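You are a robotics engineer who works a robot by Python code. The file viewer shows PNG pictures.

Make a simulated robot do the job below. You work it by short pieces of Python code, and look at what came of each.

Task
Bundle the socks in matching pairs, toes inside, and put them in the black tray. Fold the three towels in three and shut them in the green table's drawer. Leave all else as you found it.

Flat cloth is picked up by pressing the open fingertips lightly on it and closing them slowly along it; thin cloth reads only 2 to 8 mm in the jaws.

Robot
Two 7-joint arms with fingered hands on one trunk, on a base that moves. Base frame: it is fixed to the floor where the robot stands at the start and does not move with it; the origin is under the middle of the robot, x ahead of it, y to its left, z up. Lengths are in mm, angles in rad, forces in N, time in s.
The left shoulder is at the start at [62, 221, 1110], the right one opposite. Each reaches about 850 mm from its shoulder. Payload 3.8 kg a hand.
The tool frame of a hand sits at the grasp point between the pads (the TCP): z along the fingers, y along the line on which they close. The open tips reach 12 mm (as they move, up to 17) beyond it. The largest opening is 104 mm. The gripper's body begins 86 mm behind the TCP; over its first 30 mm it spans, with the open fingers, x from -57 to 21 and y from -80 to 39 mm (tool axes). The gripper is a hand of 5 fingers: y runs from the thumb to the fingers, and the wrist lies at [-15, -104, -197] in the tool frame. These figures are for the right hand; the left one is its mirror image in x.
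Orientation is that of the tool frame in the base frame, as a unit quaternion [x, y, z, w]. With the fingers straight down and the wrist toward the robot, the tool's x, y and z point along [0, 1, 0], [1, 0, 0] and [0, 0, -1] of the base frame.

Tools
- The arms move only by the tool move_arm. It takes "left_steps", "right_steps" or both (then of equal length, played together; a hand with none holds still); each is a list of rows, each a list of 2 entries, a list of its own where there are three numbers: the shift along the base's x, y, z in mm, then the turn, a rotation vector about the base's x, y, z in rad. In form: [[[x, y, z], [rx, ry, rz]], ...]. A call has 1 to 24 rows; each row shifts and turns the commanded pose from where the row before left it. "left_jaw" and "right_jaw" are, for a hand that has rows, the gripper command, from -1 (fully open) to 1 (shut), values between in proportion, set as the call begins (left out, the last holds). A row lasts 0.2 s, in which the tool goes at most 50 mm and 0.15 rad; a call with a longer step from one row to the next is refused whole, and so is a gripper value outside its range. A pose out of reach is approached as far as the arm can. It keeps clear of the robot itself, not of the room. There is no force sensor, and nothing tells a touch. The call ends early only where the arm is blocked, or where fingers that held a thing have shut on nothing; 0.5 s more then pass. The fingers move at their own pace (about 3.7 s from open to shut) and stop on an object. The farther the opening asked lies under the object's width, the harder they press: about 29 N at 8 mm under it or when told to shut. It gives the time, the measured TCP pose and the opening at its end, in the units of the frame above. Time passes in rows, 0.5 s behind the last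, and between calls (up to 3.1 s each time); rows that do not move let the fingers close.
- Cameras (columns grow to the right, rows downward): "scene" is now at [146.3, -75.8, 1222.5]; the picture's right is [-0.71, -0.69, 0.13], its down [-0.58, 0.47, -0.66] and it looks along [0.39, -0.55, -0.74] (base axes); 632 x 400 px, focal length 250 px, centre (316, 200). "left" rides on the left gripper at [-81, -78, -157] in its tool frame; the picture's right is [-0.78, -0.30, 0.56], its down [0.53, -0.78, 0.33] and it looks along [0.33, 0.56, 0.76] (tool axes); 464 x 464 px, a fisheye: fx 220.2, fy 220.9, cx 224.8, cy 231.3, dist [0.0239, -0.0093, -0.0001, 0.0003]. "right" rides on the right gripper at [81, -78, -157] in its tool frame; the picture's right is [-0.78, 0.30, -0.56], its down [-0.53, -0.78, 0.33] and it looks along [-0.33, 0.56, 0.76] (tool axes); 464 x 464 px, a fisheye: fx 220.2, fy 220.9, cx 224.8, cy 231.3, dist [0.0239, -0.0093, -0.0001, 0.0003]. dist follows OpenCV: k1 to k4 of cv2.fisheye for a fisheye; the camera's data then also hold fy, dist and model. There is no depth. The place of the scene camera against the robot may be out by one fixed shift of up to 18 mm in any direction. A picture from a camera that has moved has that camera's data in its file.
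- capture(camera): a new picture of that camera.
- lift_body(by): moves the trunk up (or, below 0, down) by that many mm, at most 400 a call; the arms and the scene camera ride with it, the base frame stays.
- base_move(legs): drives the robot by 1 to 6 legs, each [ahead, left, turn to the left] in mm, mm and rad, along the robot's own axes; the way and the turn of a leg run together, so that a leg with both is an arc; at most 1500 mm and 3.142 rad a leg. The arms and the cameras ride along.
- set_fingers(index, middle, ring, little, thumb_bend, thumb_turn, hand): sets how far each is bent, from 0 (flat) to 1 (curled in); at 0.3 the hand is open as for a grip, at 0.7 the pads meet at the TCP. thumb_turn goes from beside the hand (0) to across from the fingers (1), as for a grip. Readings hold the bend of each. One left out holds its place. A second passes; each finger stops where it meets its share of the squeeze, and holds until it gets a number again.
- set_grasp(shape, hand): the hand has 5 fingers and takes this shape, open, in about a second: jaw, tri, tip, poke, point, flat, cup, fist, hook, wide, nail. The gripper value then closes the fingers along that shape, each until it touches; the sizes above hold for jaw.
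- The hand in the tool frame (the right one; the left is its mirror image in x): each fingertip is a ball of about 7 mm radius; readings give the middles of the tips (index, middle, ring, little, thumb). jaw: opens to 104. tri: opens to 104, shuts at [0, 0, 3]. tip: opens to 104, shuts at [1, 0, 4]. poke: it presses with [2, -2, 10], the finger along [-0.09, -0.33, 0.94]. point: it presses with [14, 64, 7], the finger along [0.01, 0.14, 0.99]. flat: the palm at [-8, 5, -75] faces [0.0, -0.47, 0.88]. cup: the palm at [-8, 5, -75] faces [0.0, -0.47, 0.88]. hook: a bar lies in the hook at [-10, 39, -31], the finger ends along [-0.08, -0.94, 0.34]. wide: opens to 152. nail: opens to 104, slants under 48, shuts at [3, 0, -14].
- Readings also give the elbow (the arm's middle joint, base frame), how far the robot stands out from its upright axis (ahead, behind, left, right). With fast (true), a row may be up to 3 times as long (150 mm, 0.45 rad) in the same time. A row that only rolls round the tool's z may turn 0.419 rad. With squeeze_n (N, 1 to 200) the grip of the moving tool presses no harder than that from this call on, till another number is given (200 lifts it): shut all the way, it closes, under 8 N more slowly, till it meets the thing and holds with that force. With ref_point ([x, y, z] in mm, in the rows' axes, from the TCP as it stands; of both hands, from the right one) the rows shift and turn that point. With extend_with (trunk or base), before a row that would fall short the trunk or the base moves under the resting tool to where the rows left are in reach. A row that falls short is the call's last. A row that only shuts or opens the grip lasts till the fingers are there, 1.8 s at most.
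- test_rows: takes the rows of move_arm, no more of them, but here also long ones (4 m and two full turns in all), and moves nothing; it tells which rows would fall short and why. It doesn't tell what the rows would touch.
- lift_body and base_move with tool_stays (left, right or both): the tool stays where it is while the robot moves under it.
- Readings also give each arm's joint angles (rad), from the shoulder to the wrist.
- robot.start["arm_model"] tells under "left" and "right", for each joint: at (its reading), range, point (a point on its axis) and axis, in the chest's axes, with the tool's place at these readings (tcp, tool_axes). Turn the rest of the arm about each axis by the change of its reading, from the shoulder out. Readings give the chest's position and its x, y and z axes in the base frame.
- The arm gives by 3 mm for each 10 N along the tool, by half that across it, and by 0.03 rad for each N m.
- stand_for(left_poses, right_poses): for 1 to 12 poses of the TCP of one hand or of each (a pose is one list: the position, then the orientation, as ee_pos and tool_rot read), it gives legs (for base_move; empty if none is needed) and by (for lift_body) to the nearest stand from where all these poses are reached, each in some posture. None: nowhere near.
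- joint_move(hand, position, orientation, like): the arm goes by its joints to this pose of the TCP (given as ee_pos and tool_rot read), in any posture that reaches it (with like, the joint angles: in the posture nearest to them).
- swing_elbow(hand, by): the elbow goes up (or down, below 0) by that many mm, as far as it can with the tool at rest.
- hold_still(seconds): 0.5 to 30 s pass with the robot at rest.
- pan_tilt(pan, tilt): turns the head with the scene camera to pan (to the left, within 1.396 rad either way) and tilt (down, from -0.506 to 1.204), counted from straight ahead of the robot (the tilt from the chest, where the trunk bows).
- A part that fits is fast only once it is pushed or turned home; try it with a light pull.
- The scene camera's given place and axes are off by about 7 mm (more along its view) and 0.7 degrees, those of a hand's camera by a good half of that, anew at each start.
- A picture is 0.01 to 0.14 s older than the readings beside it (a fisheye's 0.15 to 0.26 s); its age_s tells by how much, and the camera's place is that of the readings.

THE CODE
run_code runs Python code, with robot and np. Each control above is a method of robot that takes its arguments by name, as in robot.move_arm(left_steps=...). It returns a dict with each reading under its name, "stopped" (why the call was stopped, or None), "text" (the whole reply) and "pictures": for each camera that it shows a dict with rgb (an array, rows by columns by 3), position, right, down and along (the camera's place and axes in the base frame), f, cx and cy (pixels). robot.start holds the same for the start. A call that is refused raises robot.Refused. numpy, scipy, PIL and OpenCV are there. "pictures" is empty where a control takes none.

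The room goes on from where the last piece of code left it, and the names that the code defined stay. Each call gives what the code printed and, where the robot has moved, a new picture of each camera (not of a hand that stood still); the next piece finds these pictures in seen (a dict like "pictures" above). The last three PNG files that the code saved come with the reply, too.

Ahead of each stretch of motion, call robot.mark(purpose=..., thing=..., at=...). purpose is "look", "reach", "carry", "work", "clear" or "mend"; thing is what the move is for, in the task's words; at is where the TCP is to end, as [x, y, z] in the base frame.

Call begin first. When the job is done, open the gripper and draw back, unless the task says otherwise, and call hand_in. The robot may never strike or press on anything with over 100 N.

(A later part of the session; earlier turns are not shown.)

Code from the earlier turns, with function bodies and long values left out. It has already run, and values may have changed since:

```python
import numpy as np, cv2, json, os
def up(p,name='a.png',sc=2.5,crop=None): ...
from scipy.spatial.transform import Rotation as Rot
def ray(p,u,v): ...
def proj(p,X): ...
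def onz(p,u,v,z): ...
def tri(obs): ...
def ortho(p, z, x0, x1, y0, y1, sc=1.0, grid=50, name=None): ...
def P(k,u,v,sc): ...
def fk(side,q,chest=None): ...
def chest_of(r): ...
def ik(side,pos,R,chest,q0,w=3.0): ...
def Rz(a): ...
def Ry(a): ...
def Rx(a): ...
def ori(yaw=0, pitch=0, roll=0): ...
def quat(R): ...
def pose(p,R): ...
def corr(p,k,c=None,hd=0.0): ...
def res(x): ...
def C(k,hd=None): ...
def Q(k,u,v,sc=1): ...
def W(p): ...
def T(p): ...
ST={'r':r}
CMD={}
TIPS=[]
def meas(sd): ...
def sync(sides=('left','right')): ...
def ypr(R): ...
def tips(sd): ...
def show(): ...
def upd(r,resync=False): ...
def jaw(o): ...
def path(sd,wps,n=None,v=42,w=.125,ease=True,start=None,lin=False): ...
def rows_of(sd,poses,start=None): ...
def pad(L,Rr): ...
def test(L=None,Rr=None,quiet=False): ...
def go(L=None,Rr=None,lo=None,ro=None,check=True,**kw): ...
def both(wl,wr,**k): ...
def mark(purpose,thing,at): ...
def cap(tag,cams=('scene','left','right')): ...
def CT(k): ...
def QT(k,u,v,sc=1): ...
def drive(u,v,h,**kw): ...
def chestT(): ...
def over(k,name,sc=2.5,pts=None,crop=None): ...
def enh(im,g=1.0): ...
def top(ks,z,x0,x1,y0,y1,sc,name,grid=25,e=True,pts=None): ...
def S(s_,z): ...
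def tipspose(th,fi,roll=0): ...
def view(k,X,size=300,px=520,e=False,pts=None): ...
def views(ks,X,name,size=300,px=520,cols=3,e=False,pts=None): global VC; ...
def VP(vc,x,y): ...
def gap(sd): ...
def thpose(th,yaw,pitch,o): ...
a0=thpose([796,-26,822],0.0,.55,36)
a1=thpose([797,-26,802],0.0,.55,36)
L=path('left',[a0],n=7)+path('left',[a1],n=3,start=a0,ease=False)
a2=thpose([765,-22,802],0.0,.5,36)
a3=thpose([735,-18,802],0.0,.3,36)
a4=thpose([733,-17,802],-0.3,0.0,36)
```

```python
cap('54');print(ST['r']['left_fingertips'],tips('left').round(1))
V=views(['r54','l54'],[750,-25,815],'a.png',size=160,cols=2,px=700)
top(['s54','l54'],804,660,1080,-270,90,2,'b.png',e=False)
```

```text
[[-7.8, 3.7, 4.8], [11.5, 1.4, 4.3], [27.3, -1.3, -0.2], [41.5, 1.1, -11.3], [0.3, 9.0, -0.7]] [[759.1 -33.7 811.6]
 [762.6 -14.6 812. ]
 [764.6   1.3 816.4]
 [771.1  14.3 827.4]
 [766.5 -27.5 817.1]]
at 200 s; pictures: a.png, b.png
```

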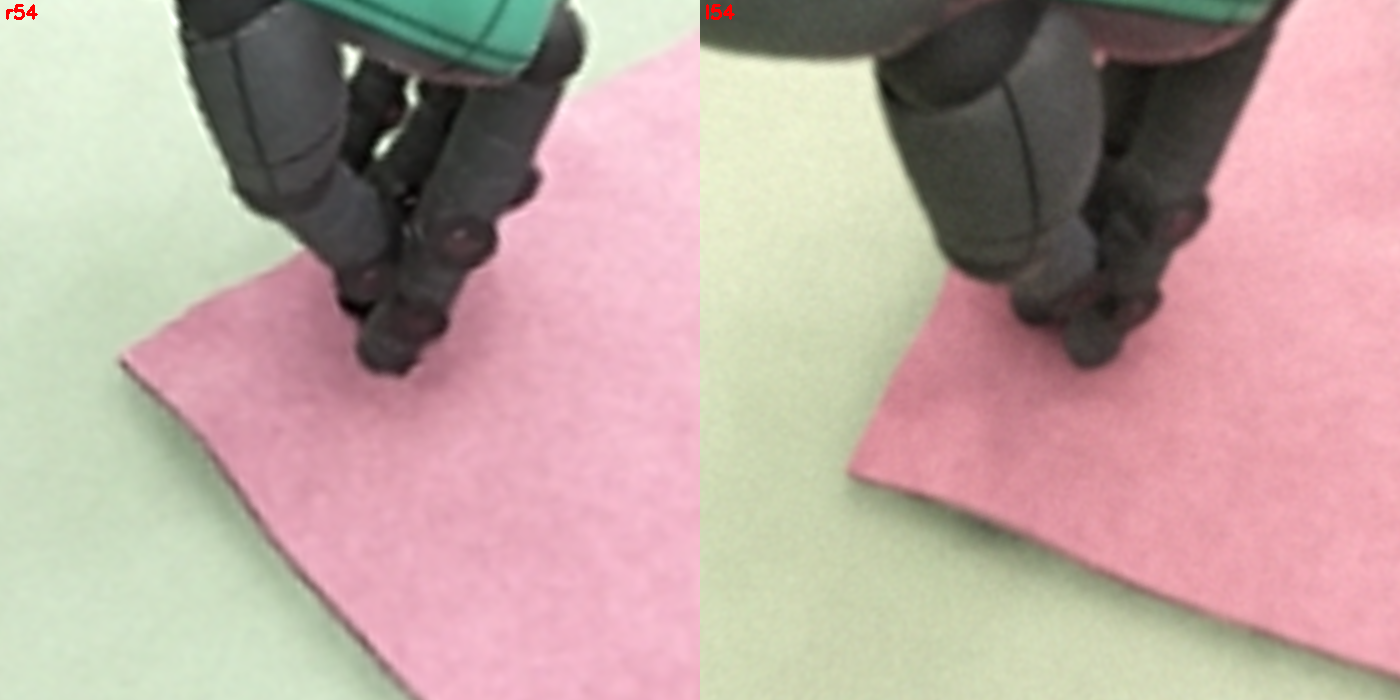

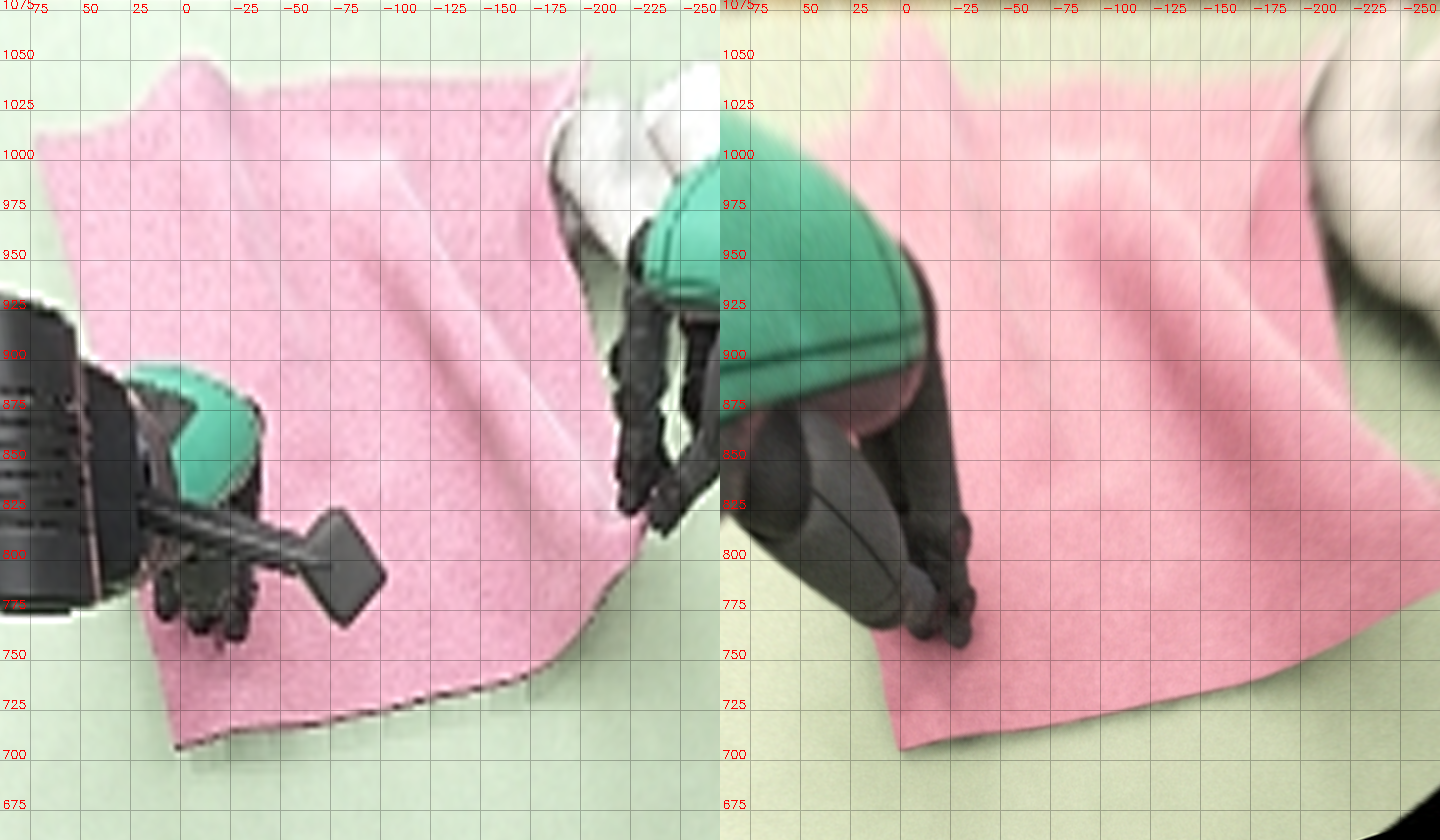

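```python
for sd in('left','right'):
    seen_=set()
    print(sd)
    for t in TIPS:
        if t[0]==sd and t[2]>5:
            key=(t[2],str(t[3]))
            if key in seen_: continue
            seen_.add(key);f=np.array(t[3]);print('  ',t[2],'idx',f[0,1:],'mid',f[1,1:],'th',f[4,1:],'dz',round(f[:2,2].max()-f[4,2],1))
```

```text
left
   103.7 idx [57.1  2.6] mid [58.7  4.5] th [-59.2   2.6] dz 1.9
   51.6 idx [32.3  3.5] mid [33.1  4.1] th [-33.8   2.9] dz 1.2
   51.6 idx [32.3  3.5] mid [32.3  4.1] th [-33.8   2.9] dz 1.2
   53.3 idx [34.1  4. ] mid [34.1  3.5] th [-34.8   3.6] dz 0.4
   53.8 idx [34.1  4. ] mid [34.1  3.5] th [-34.8   3.6] dz 0.4
   29.3 idx [23.7  3.9] mid [22.1  4.4] th [-22.9   2.8] dz 1.6
   38.4 idx [26.7  4.4] mid [27.1  3.7] th [-27.9   3. ] dz 1.4
   30.7 idx [21.8  3.6] mid [22.4  4.4] th [-23.5   2.9] dz 1.5
   52.8 idx [34.1  3.9] mid [34.1  4. ] th [-35.2   3.6] dz 0.4
   42.2 idx [28.2  3.9] mid [27.2  2.9] th [-29.5   2.7] dz 1.2
   53.8 idx [33.9  3.4] mid [34.2  4.1] th [-35.2   3.2] dz 0.9
   54.0 idx [33.9  3.4] mid [34.2  4.1] th [-35.2   3.2] dz 0.9
   34.3 idx [23.3  3.9] mid [24.6  4.1] th [-23.4   3.2] dz 0.9
   41.5 idx [27.6  4.2] mid [27.3  4.2] th [-27.9   2. ] dz 2.2
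   32.4 idx [23.3  4. ] mid [22.9  4. ] th [-25.9   2.5] dz 1.5
   44.4 idx [30.4  3.8] mid [30.2  3.6] th [-30.3   3.8] dz 0.0
   32.2 idx [22.9  4. ] mid [22.5  3. ] th [-24.    2.4] dz 1.6
   18.5 idx [16.   4.3] mid [15.7  4.7] th [-16.8   3.2] dz 1.5
   18.7 idx [15.6  3.3] mid [14.5  3. ] th [-16.8   3.2] dz 0.1
   34.8 idx [25.4  5.2] mid [26.2  4.3] th [-22.6   1.7] dz 3.5
   35.8 idx [25.4  5.2] mid [26.2  4.3] th [-25.5   3. ] dz 2.2
   39.4 idx [25.9  3.9] mid [25.4  3.7] th [-30.2   2.7] dz 1.2
right
   103.7 idx [57.5  2.9] mid [59.6  4.1] th [-59.4   1.9] dz 2.2
   51.6 idx [32.5  3.2] mid [33.4  3.8] th [-33.3   3.2] dz 0.6
   53.5 idx [34.3  4.2] mid [34.5  4.7] th [-35.2   3. ] dz 1.7
   43.9 idx [29.5  3.6] mid [27.7  4.7] th [-29.9   3.1] dz 1.6
   27.8 idx [20.4  4.4] mid [20.2  4.4] th [-20.4   3.3] dz 1.1
   97.4 idx [58.5  3. ] mid [59.3  3.7] th [-58.8   0.8] dz 2.9
   24.0 idx [18.2  3. ] mid [17.8  2.6] th [-18.6   3. ] dz 0.0
   23.5 idx [18.2  3. ] mid [17.9  3.8] th [-20.5   2.1] dz 1.7
   23.3 idx [18.2  3. ] mid [17.9  3.8] th [-20.5   2.1] dz 1.7
   86.4 idx [51.1  4. ] mid [51.9  4. ] th [-51.6   3. ] dz 1.0
   42.7 idx [28.1  4.1] mid [28.2  4.9] th [-28.    3.2] dz 1.7
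   47.0 idx [30.7  4.2] mid [31.5  4.3] th [-31.1   2.6] dz 1.7
   97.2 idx [58.1  3.1] mid [58.5  4.1] th [-58.7   2.5] dz 1.6
   97.2 idx [58.1  3.1] mid [58.5  4.1] th [-59.9   2. ] dz 2.1
   22.6 idx [16.7  4.2] mid [18.   3.9] th [-19.8   3.4] dz 0.8
   22.1 idx [16.7  4.2] mid [18.   3.9] th [-19.8   3.4] dz 0.8
   22.1 idx [16.7  4.2] mid [16.9  3.7] th [-19.8   3.4] dz 0.8
   87.1 idx [50.4  3.5] mid [51.3  4.1] th [-51.8   3.4] dz 0.7
   27.1 idx [21.4  4.4] mid [20.4  4.5] th [-20.7   2.4] dz 2.1
   27.4 idx [19.9  4.2] mid [20.4  4.5] th [-20.7   2.4] dz 2.1
at 200 s; pictures: none, as the robot has not moved
```

```python
def pinch_poses(th,yaw,span,z,n=None,dz=2.3):
    """flat pinch: thumb lands at th (u,v), fingers 'span' farther; while closing the fingers stay put"""
    d=np.array([np.cos(yaw),np.sin(yaw),0]);th=np.array([th[0],th[1],z],float);fi=th+span*d+[0,0,dz]
    p0,R0_,o=tipspose(th,fi)
    n=n or int(np.ceil(o/5.6));out=[]
    for i in range(1,n+1):
        sp=span-(span-14)*i/n;pt=min(np.arctan2(dz,sp),.09)
        p,R,_=tipspose(fi-sp*d-[0,0,dz],fi-[0,0,dz]+[0,0,sp*np.tan(pt)]);out.append((p,R))
    return (p0,R0_),o,out
b0,o,cl=pinch_poses([716,-4],-0.45,62,801.0)
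mark('mend','pink towel, second corner',b0[0])
pc=CMD['left'][0]
L=path('left',[(pc+[0,0,14],None)],n=2,ease=False)
L+=path('left',[(b0[0]+[0,0,14],b0[1])],n=7,start=L[-1]);L+=path('left',[b0],n=3,start=L[-1],ease=False)
go(L,lo=o);show()
cap('55',('left','right'))
go(cl[:4],lo=o-22);show()
cap('56',('left','right'))
V=views(['r55','l55','r56','l56'],[750,-20,815],'a.png',size=160,cols=2,px=600)
```

```text
t 203.7 stopped None robot(T) [279. -79.] -0.002 chest [254.1, -101.8, 1252.3] out [550.0, 370.0, 460.0, 510.0]
left [743.4 -18.2 815.7] ypr [-0.443  0.032  0.   ] err [-0.4 -0.8  3.1] open 48.2 bend [0.52, 0.51, 0.51, 0.51, 0.51, 1.0] tipz [805.5 805.7 809.8 822.1 804.8] q [1.302, 0.688, -1.92, 1.792, 0.443, -0.742, 1.262] elb [ 533.  308. 1165.]
right [ 769.9 -214.8  880.7] ypr [ 0.701  0.001 -0.002] err [-0.7 -0.2  0.6] open 0.0 bend [0.68, 0.7, 0.72, 0.72, 0.7, 1.0] tipz [868.6 869.1 873.7 886.  869.7] q [1.059, 0.944, -1.389, 1.798, 1.049, -0.742, 0.23] elb [ 471. -517. 1152.]
t 205.0 stopped None robot(T) [279. -79.] -0.002 chest [254.5, -101.6, 1253.2] out [550.0, 370.0, 450.0, 510.0]
left [753.2 -22.1 813.7] ypr [-0.446  0.056  0.001] err [-0.1 -0.   1.1] open 17.3 bend [0.67, 0.66, 0.66, 0.66, 0.65, 1.0] tipz [804.7 805.2 808.  819.7 807.7] q [1.304, 0.665, -1.929, 1.759, 0.414, -0.719, 1.286] elb [ 537.  303. 1165.]
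right [ 770.3 -214.6  880.6] ypr [ 0.701  0.001 -0.002] err [-0.3 -0.   0.5] open 0.0 bend [0.68, 0.7, 0.72, 0.72, 0.7, 1.0] tipz [868.5 869.  873.6 885.9 869.6] q [1.058, 0.944, -1.389, 1.796, 1.049, -0.74, 0.23] elb [ 471. -517. 1152.]
at 206 s; pictures: scene, left, a.png
```

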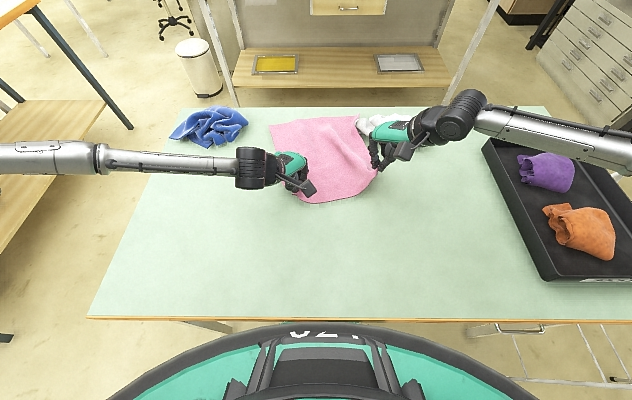

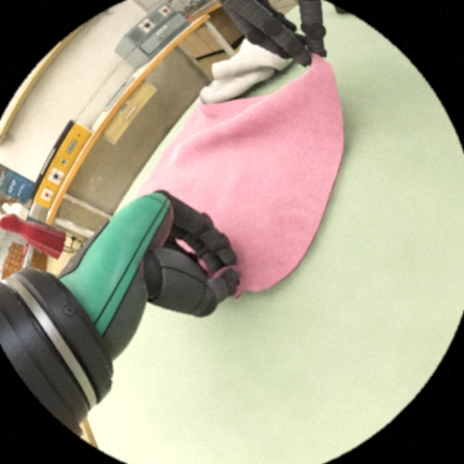

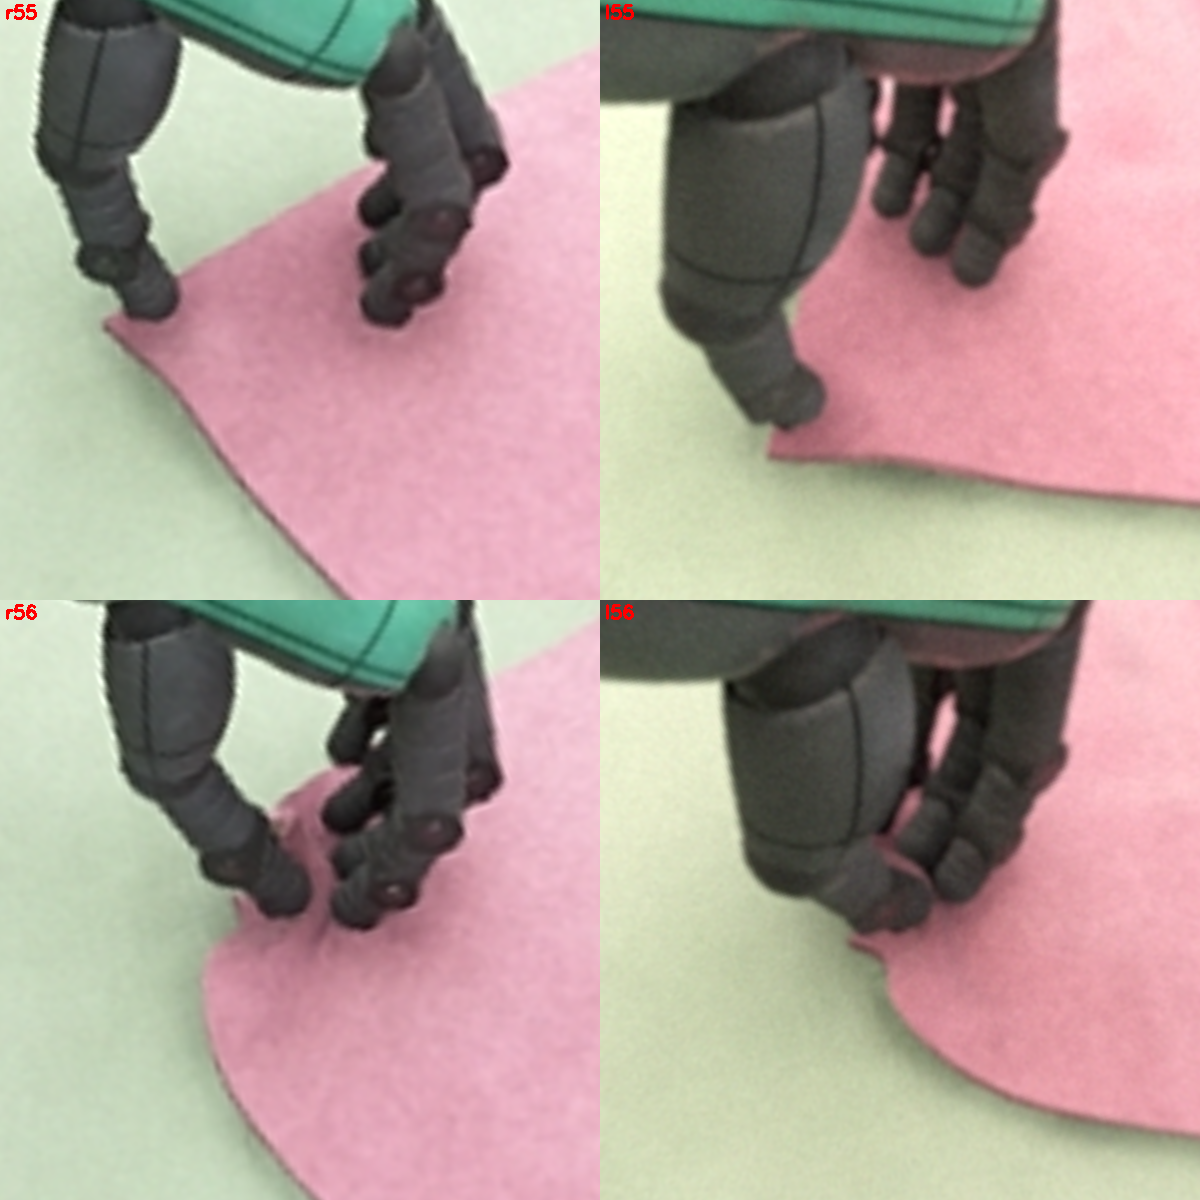

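```python
go(cl[4:],lo=0);print(gap('left'),ST['r']['left_fingertips'])
cap('57',('left','right'))
pc,Rl=CMD['left']
go(path('left',[(pc+[-10,8,35],Rl)],n=4));print(gap('left'));show()
cap('58')
V=views(['r57','l57','r58','l58'],[755,-20,825],'a.png',size=160,cols=2,px=600)
```

```text
5.5 [[-7.6, 3.9, 1.9], [11.4, 9.9, 3.3], [28.2, 5.5, 0.6], [43.4, 7.6, -12.2], [-1.9, 1.4, -0.8]]
5.8
t 208.4 stopped None robot(T) [279. -79.] -0.002 chest [255.1, -101.7, 1253.1] out [550.0, 370.0, 470.0, 510.0]
left [754.5 -19.7 845.2] ypr [-0.448  0.086  0.002] err [-0.7  0.  -1.9] open 1.0 bend [0.7, 0.66, 0.71, 0.71, 0.74, 1.0] tipz [834.9 833.7 838.4 850.5 839.4] q [1.337, 0.724, -1.897, 1.848, 0.426, -0.752, 1.265] elb [ 530.  317. 1176.]
right [ 770.6 -214.5  880.2] ypr [ 0.701 -0.     0.   ] err [-0.   0.1  0.1] open 0.0 bend [0.68, 0.7, 0.72, 0.72, 0.7, 1.0] tipz [868.1 868.6 873.2 885.4 869.2] q [1.058, 0.944, -1.389, 1.796, 1.049, -0.74, 0.23] elb [ 471. -517. 1152.]
at 208 s; pictures: scene, left, a.png
```

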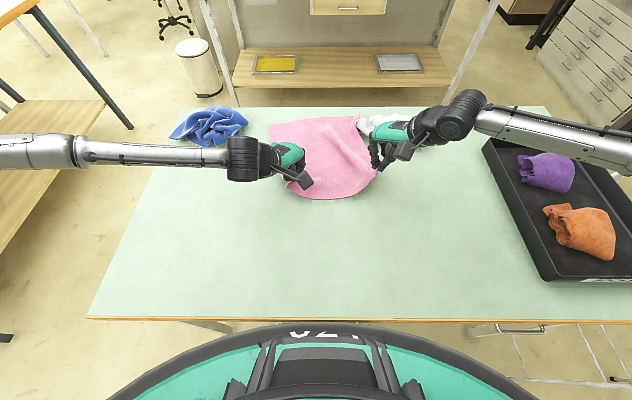

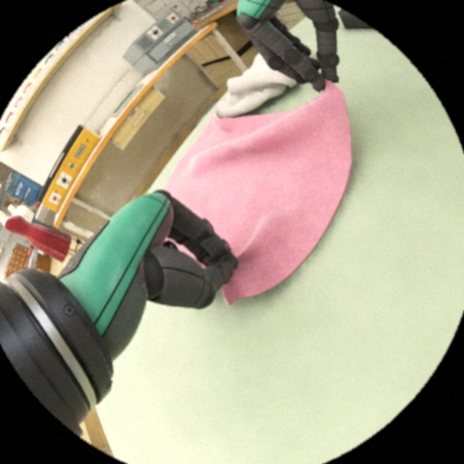

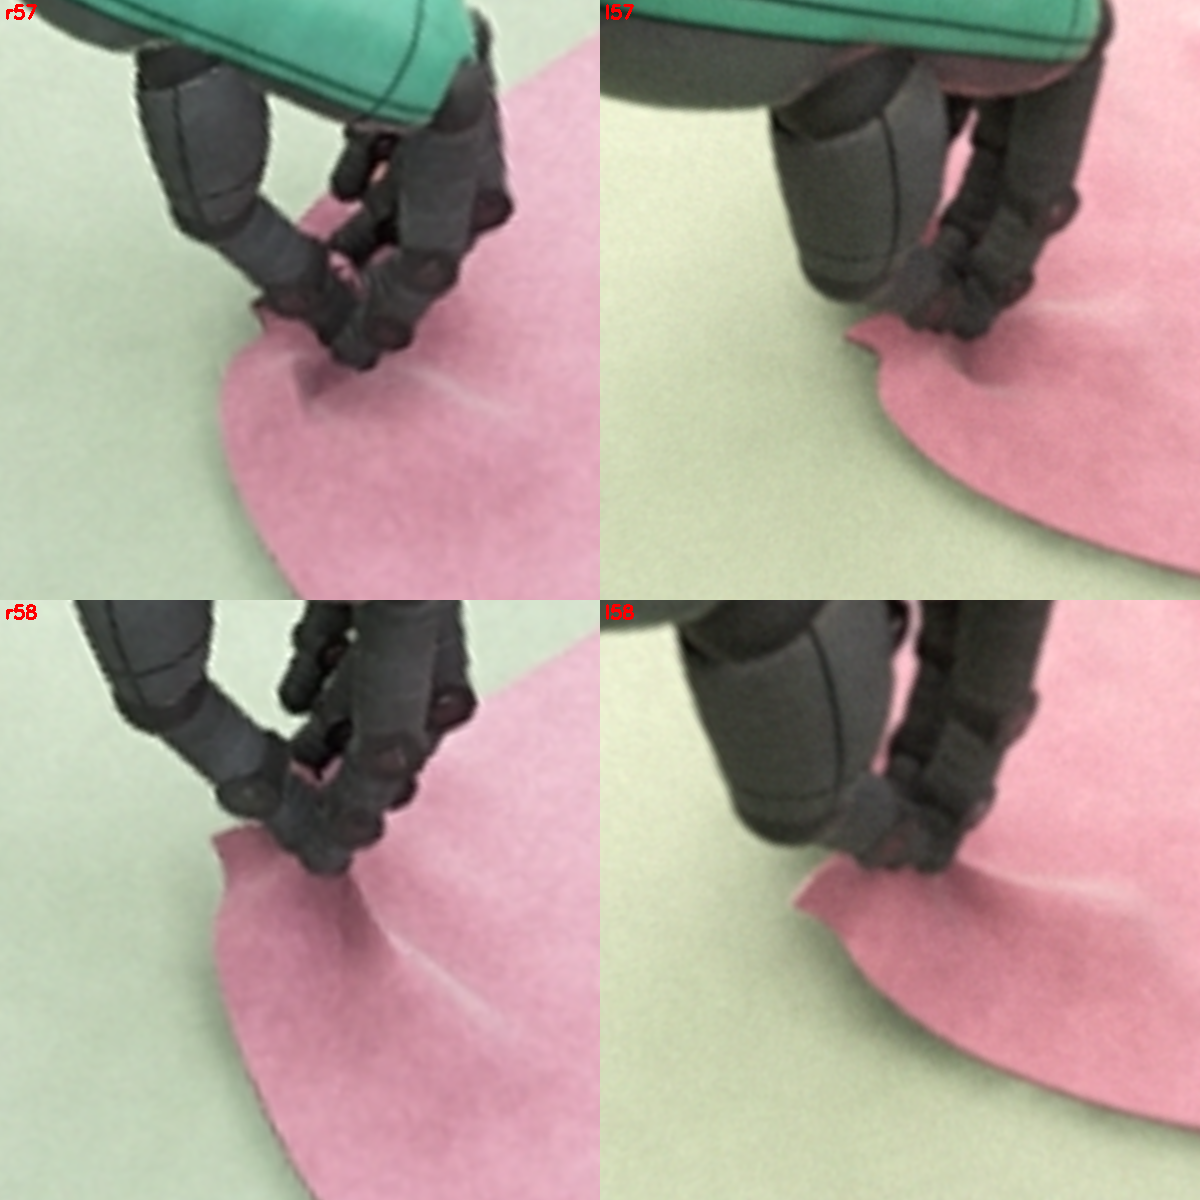

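```python
mark('work','pink towel, spread flat',[575,45,850])
L,Rr=both([([720,30,885],ori(-.6,.05)),([650,45,880],ori(-.68,0)),([575,45,850],ori(-.68,0))],[([715,-212,890],ori(.72)),([645,-203,880],ori(.75)),([568,-203,850],ori(.75))],v=22)
go(L,Rr);show();print(gap('left'),gap('right'))
cap('59')
top(['s59'],804,480,950,-330,170,2,'a.png',e=False)
V=views(['l59','r59'],[680,-80,810],'b.png',size=500,cols=2,px=700)
```

```text
t 211.3 stopped None robot(T) [279. -79.] -0.002 chest [255.3, -101.9, 1251.7] out [350.0, 370.0, 550.0, 560.0]
left [574.1  45.3 848.2] ypr [-0.676 -0.004 -0.   ] err [-0.9  0.3 -1.8] open 1.0 bend [0.7, 0.66, 0.71, 0.71, 0.74, 1.0] tipz [837.3 835.8 841.2 853.1 841.9] q [1.335, 1.18, -2.103, 2.388, 0.241, -0.742, 1.101] elb [ 431.  405. 1198.]
right [ 568.2 -203.1  850.9] ypr [ 0.75  -0.003  0.001] err [ 0.2 -0.1  0.9] open 0.0 bend [0.68, 0.7, 0.72, 0.72, 0.7, 1.0] tipz [838.8 839.3 843.9 856.1 839.9] q [0.709, 1.267, -1.447, 2.393, 0.407, -0.737, 0.702] elb [ 376. -567. 1161.]
4.9 12.6
at 212 s; pictures: scene, right, left, a.png, b.png
```

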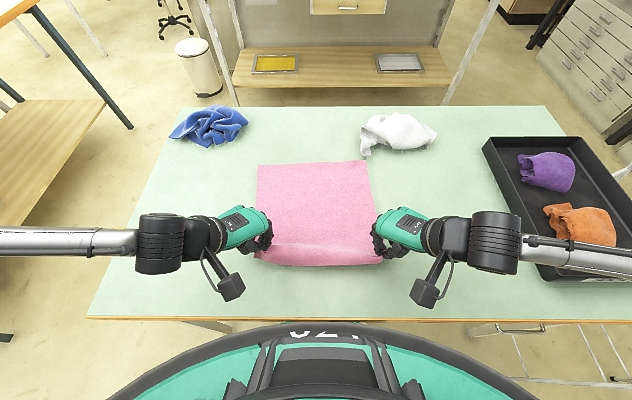

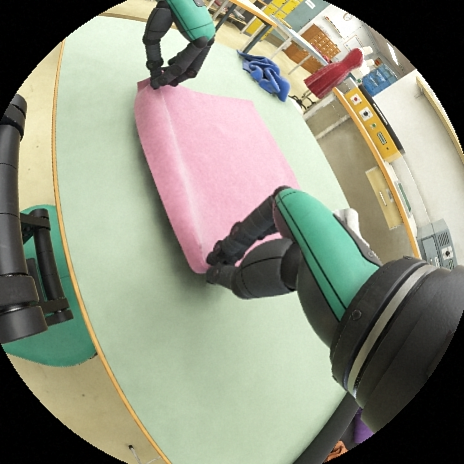

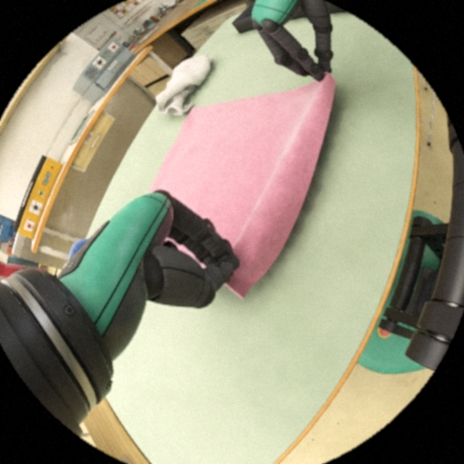

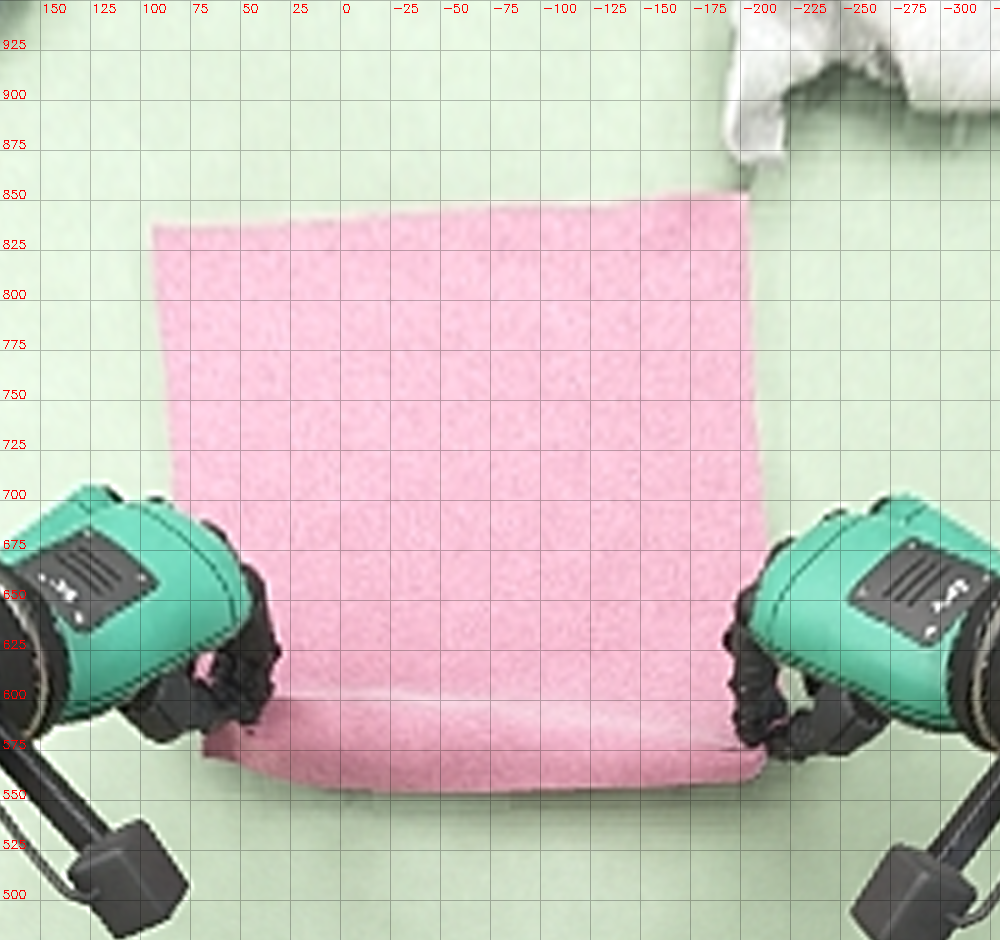

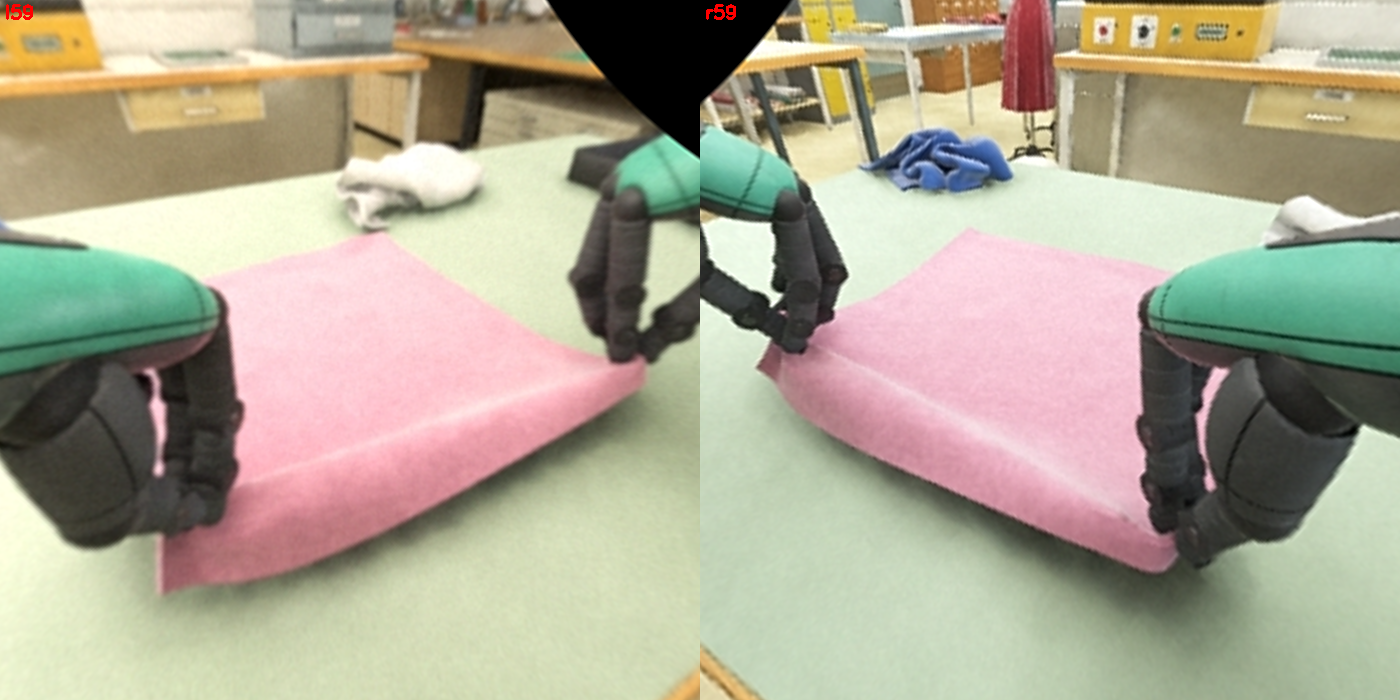

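```python
def frame(F,phi):
    a=np.array([np.cos(phi),np.sin(phi),0]);b=np.array([-np.sin(phi),np.cos(phi),0]);F=np.array([F[0],F[1],0.])
    return (lambda d,l,z:F-d*a+l*b+[0,0,z]),a,b
G,fa,fb=frame((845,-55),0.054)
def tilt(R,ang): return Rot.from_rotvec(fb*ang).as_matrix()@R
Rl,Rq=CMD['left'][1],CMD['right'][1]
wl=[(G(d,114,z),tilt(Rl,t)) for d,z,t in[(243,868,.15),(205,877,.35),(165,864,.55),(138,837,.7)]]
wr=[(G(d,-131,z),tilt(Rq,t)) for d,z,t in[(253,878,.15),(205,890,.35),(155,870,.55),(119,837,.7)]]
mark('work','pink towel, first fold',wl[-1][0])
L,Rr=both(wl,wr,v=17,w=.08);print(len(L))
go(L,Rr);show();print(gap('left'),gap('right'))
cap('60')
top(['s60'],808,560,900,-280,150,2.4,'a.png',e=False)
V=views(['l60','r60'],[700,-70,810],'b.png',size=450,cols=2,px=700)
```

```text
13
t 214.7 stopped None robot(T) [279. -79.] -0.002 chest [254.9, -101.8, 1252.7] out [580.0, 370.0, 460.0, 420.0]
left [700.5  50.9 835.3] ypr [-0.812 -0.501 -0.51 ] err [-0.5 -0.4 -1.7] open 1.0 bend [0.7, 0.67, 0.71, 0.71, 0.74, 1.0] tipz [825.  814.  815.4 817.2 827.4] q [1.44, 0.677, -1.967, 1.381, 2.042, -0.93, -0.075] elb [ 543.  306. 1196.]
right [ 733.6 -192.4  837. ] ypr [ 0.881 -0.516  0.493] err [ 0.4 -0.1  0. ] open 0.0 bend [0.68, 0.7, 0.72, 0.72, 0.7, 1.0] tipz [826.8 820.9 818.8 820.4 831.7] q [1.087, 0.543, -1.349, 1.154, 1.621, -1.288, -0.117] elb [ 535. -424. 1122.]
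4.9 11.7
at 215 s; pictures: scene, right, left, a.png, b.png
```

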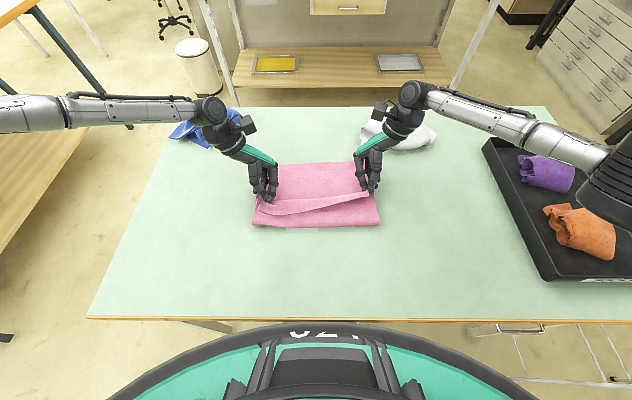

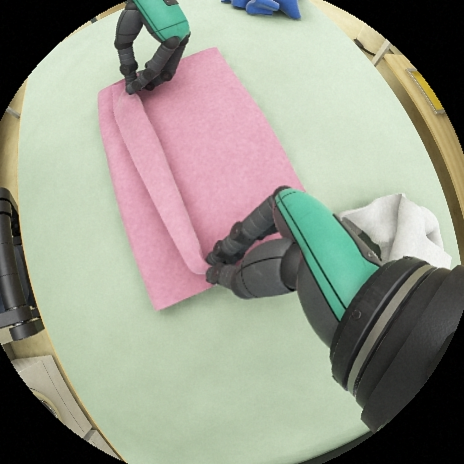

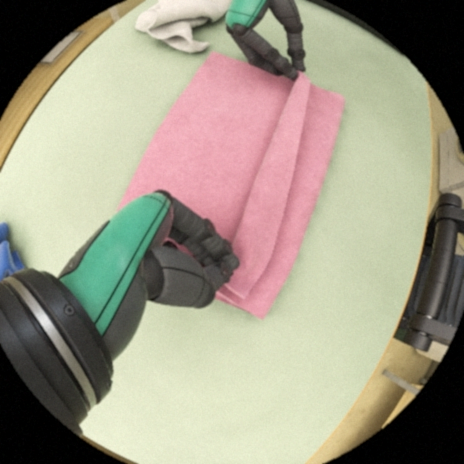

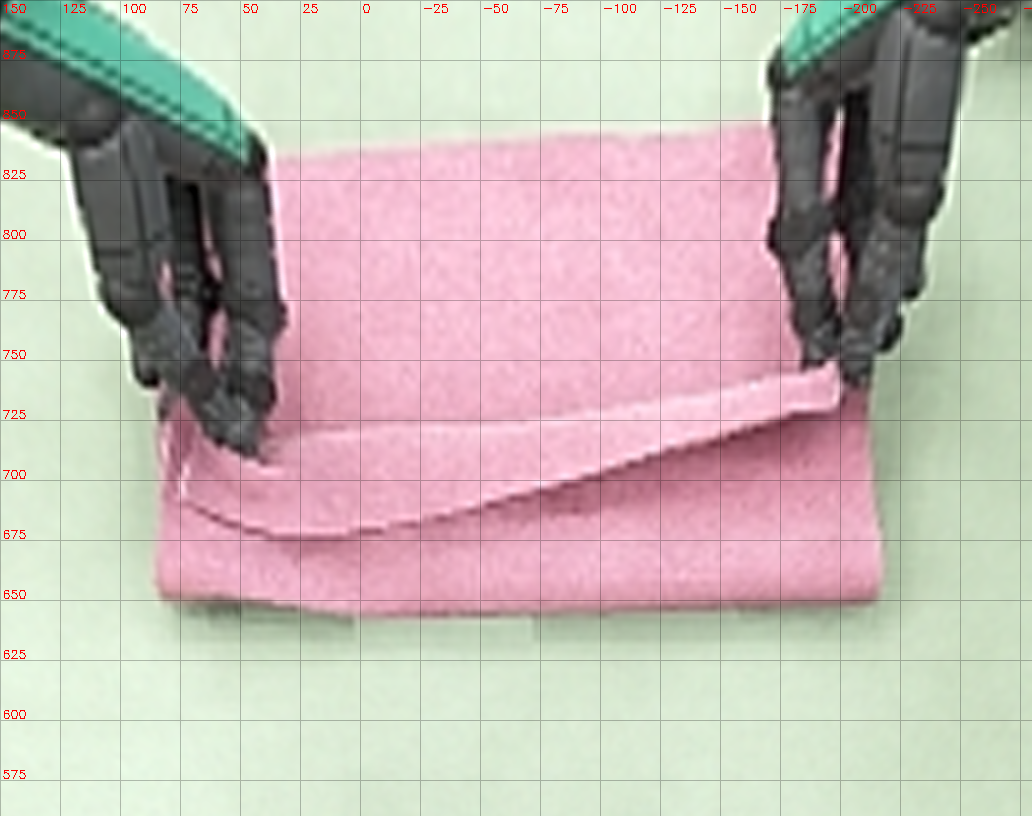

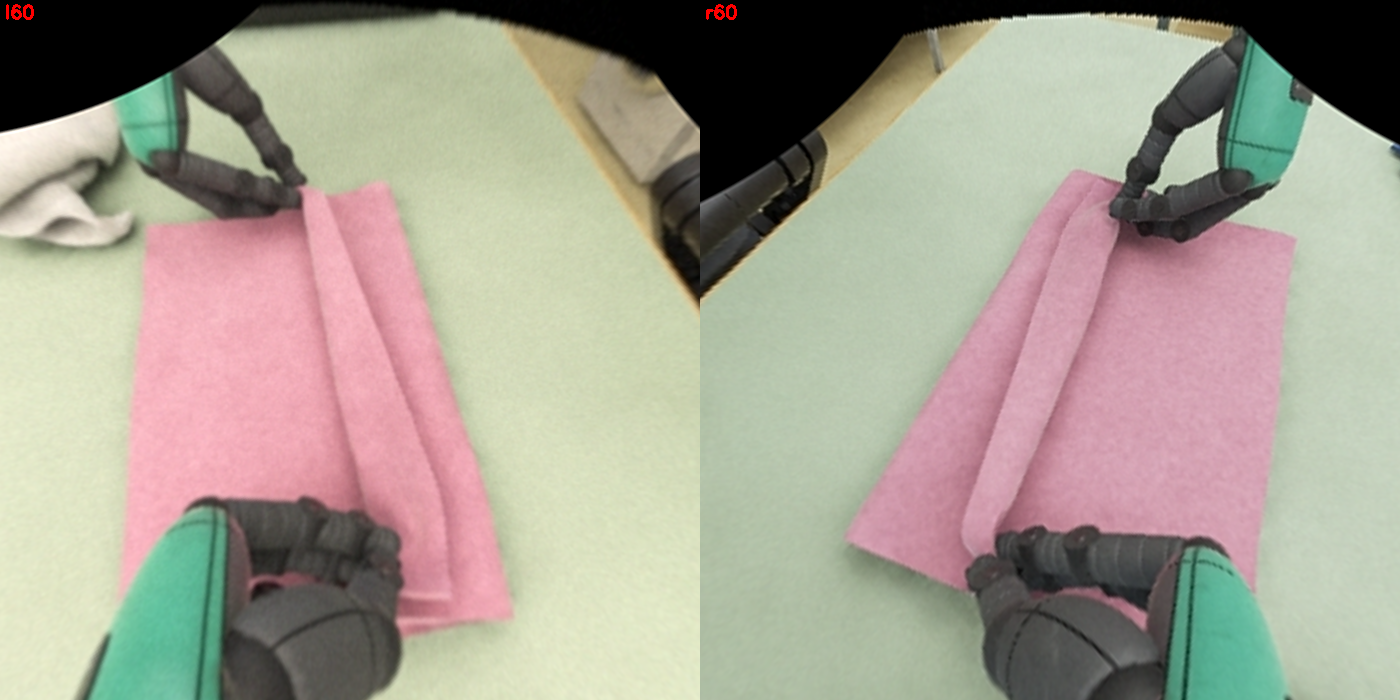

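```python
mark('clear','pink towel',G(70,125,885))
L=[CMD['left']]*3;Rr=[CMD['right']]*3
L2,R2=both([(G(118,120,848),tilt(Rl,.7)),(G(75,128,890),ori(-.3,-.1))],[(G(99,-137,848),tilt(Rq,.7)),(G(75,-132,890),ori(.3,-.1))],v=16,w=.1)
go(L+L2,Rr+R2,lo=26,ro=26);show()
cap('61')
top(['s61'],808,560,900,-280,150,2.4,'a.png',e=False)
V=views(['l61','r61'],[700,-70,810],'b.png',size=450,cols=2,px=700)
```

```text
t 218.5 stopped None robot(T) [279. -79.] -0.002 chest [255.3, -102.0, 1252.0] out [560.0, 370.0, 500.0, 480.0]
left [763.2  68.6 887.7] ypr [-0.295 -0.101  0.   ] err [-0.  -0.1 -2.3] open 25.4 bend [0.6, 0.6, 0.6, 0.6, 0.6, 1.0] tipz [874.  873.9 877.5 890.3 879.3] q [1.716, 0.829, -2.149, 1.881, 0.911, -0.738, 1.122] elb [ 521.  343. 1255.]
right [ 777.4 -191.5  889.9] ypr [ 0.295 -0.098 -0.   ] err [ 0.1 -0.7 -0.1] open 27.6 bend [0.6, 0.6, 0.6, 0.6, 0.59, 1.0] tipz [877.2 877.  880.9 892.6 882.2] q [1.145, 0.806, -1.443, 1.806, 0.798, -1.038, 0.843] elb [ 503. -489. 1152.]
at 219 s; pictures: scene, right, left, a.png, b.png
```

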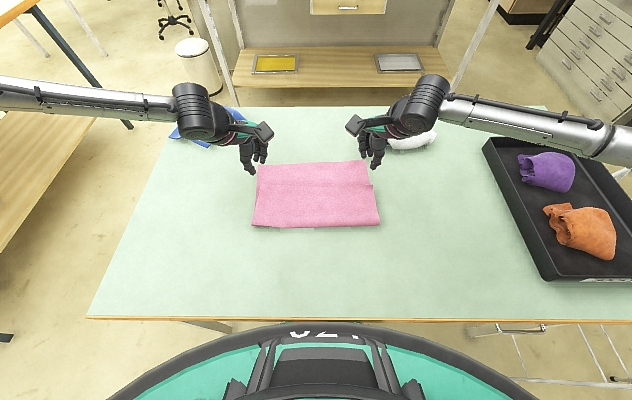

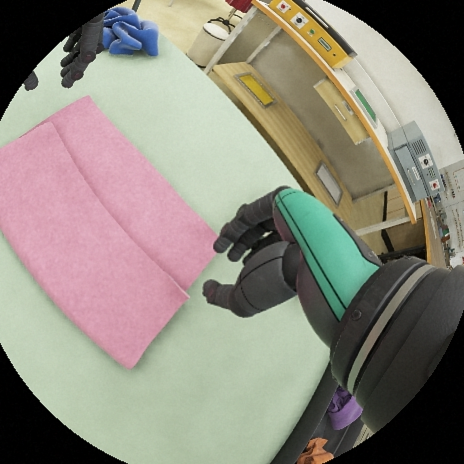

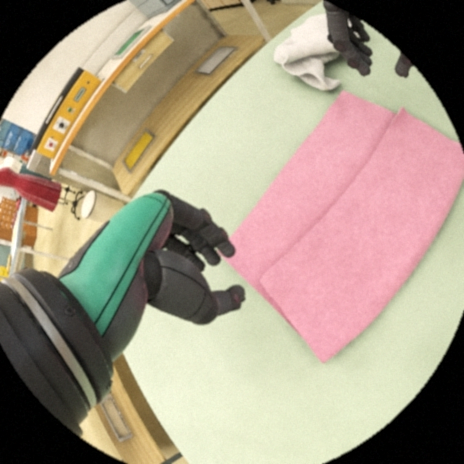

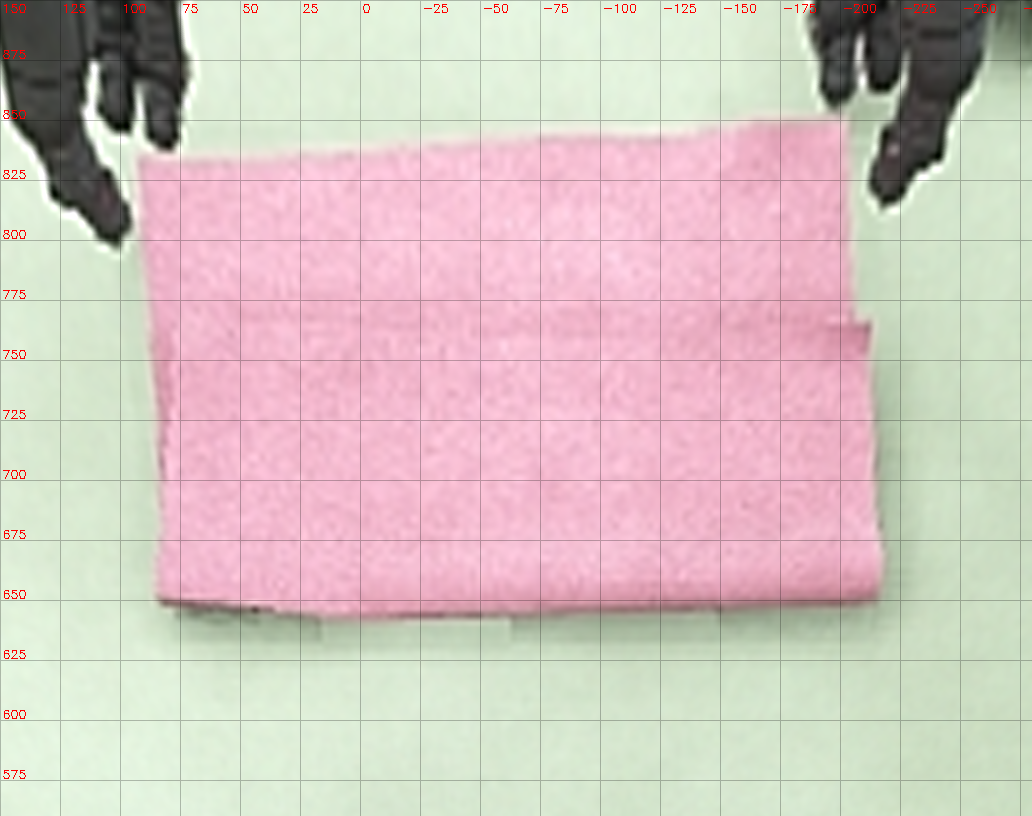

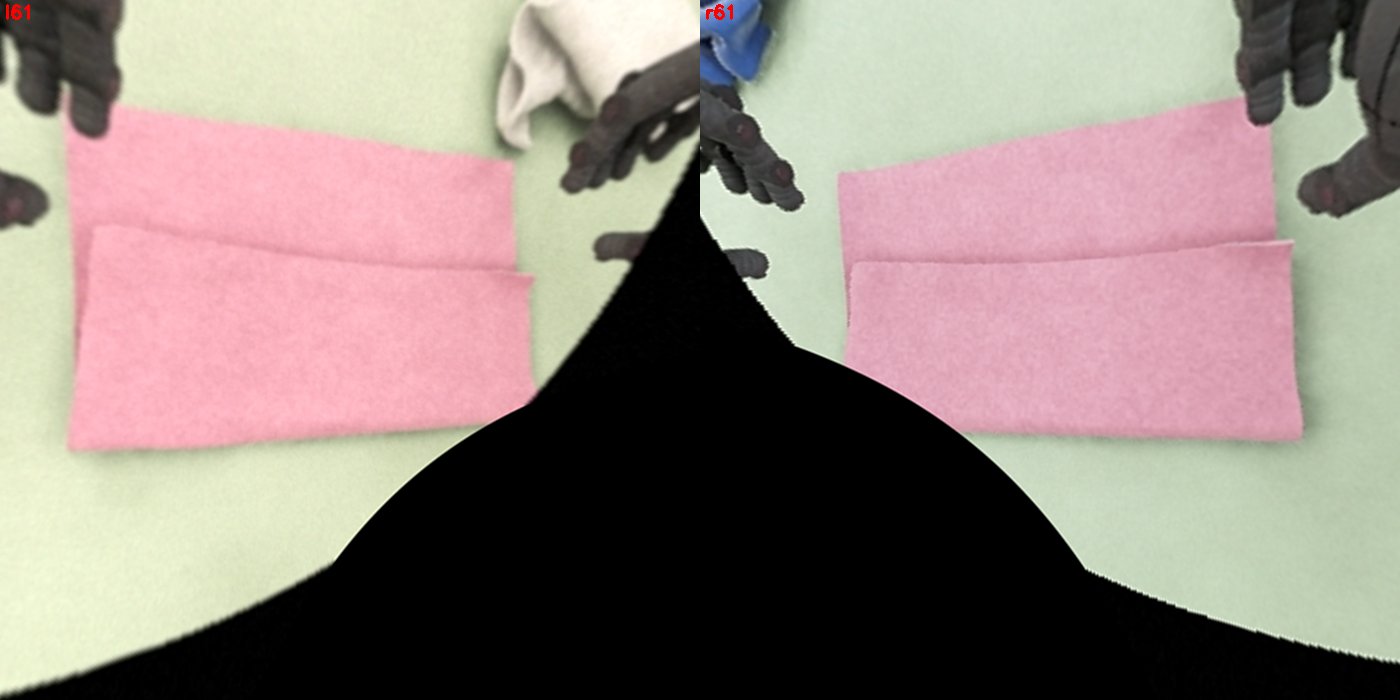

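```python
top(['l61'],806,620,880,-250,130,3.8,'a.png',grid=20,e=True)
top(['r61'],806,620,880,-250,130,3.8,'b.png',grid=20,e=True)
```

```text
at 219 s; pictures: a.png, b.png
```

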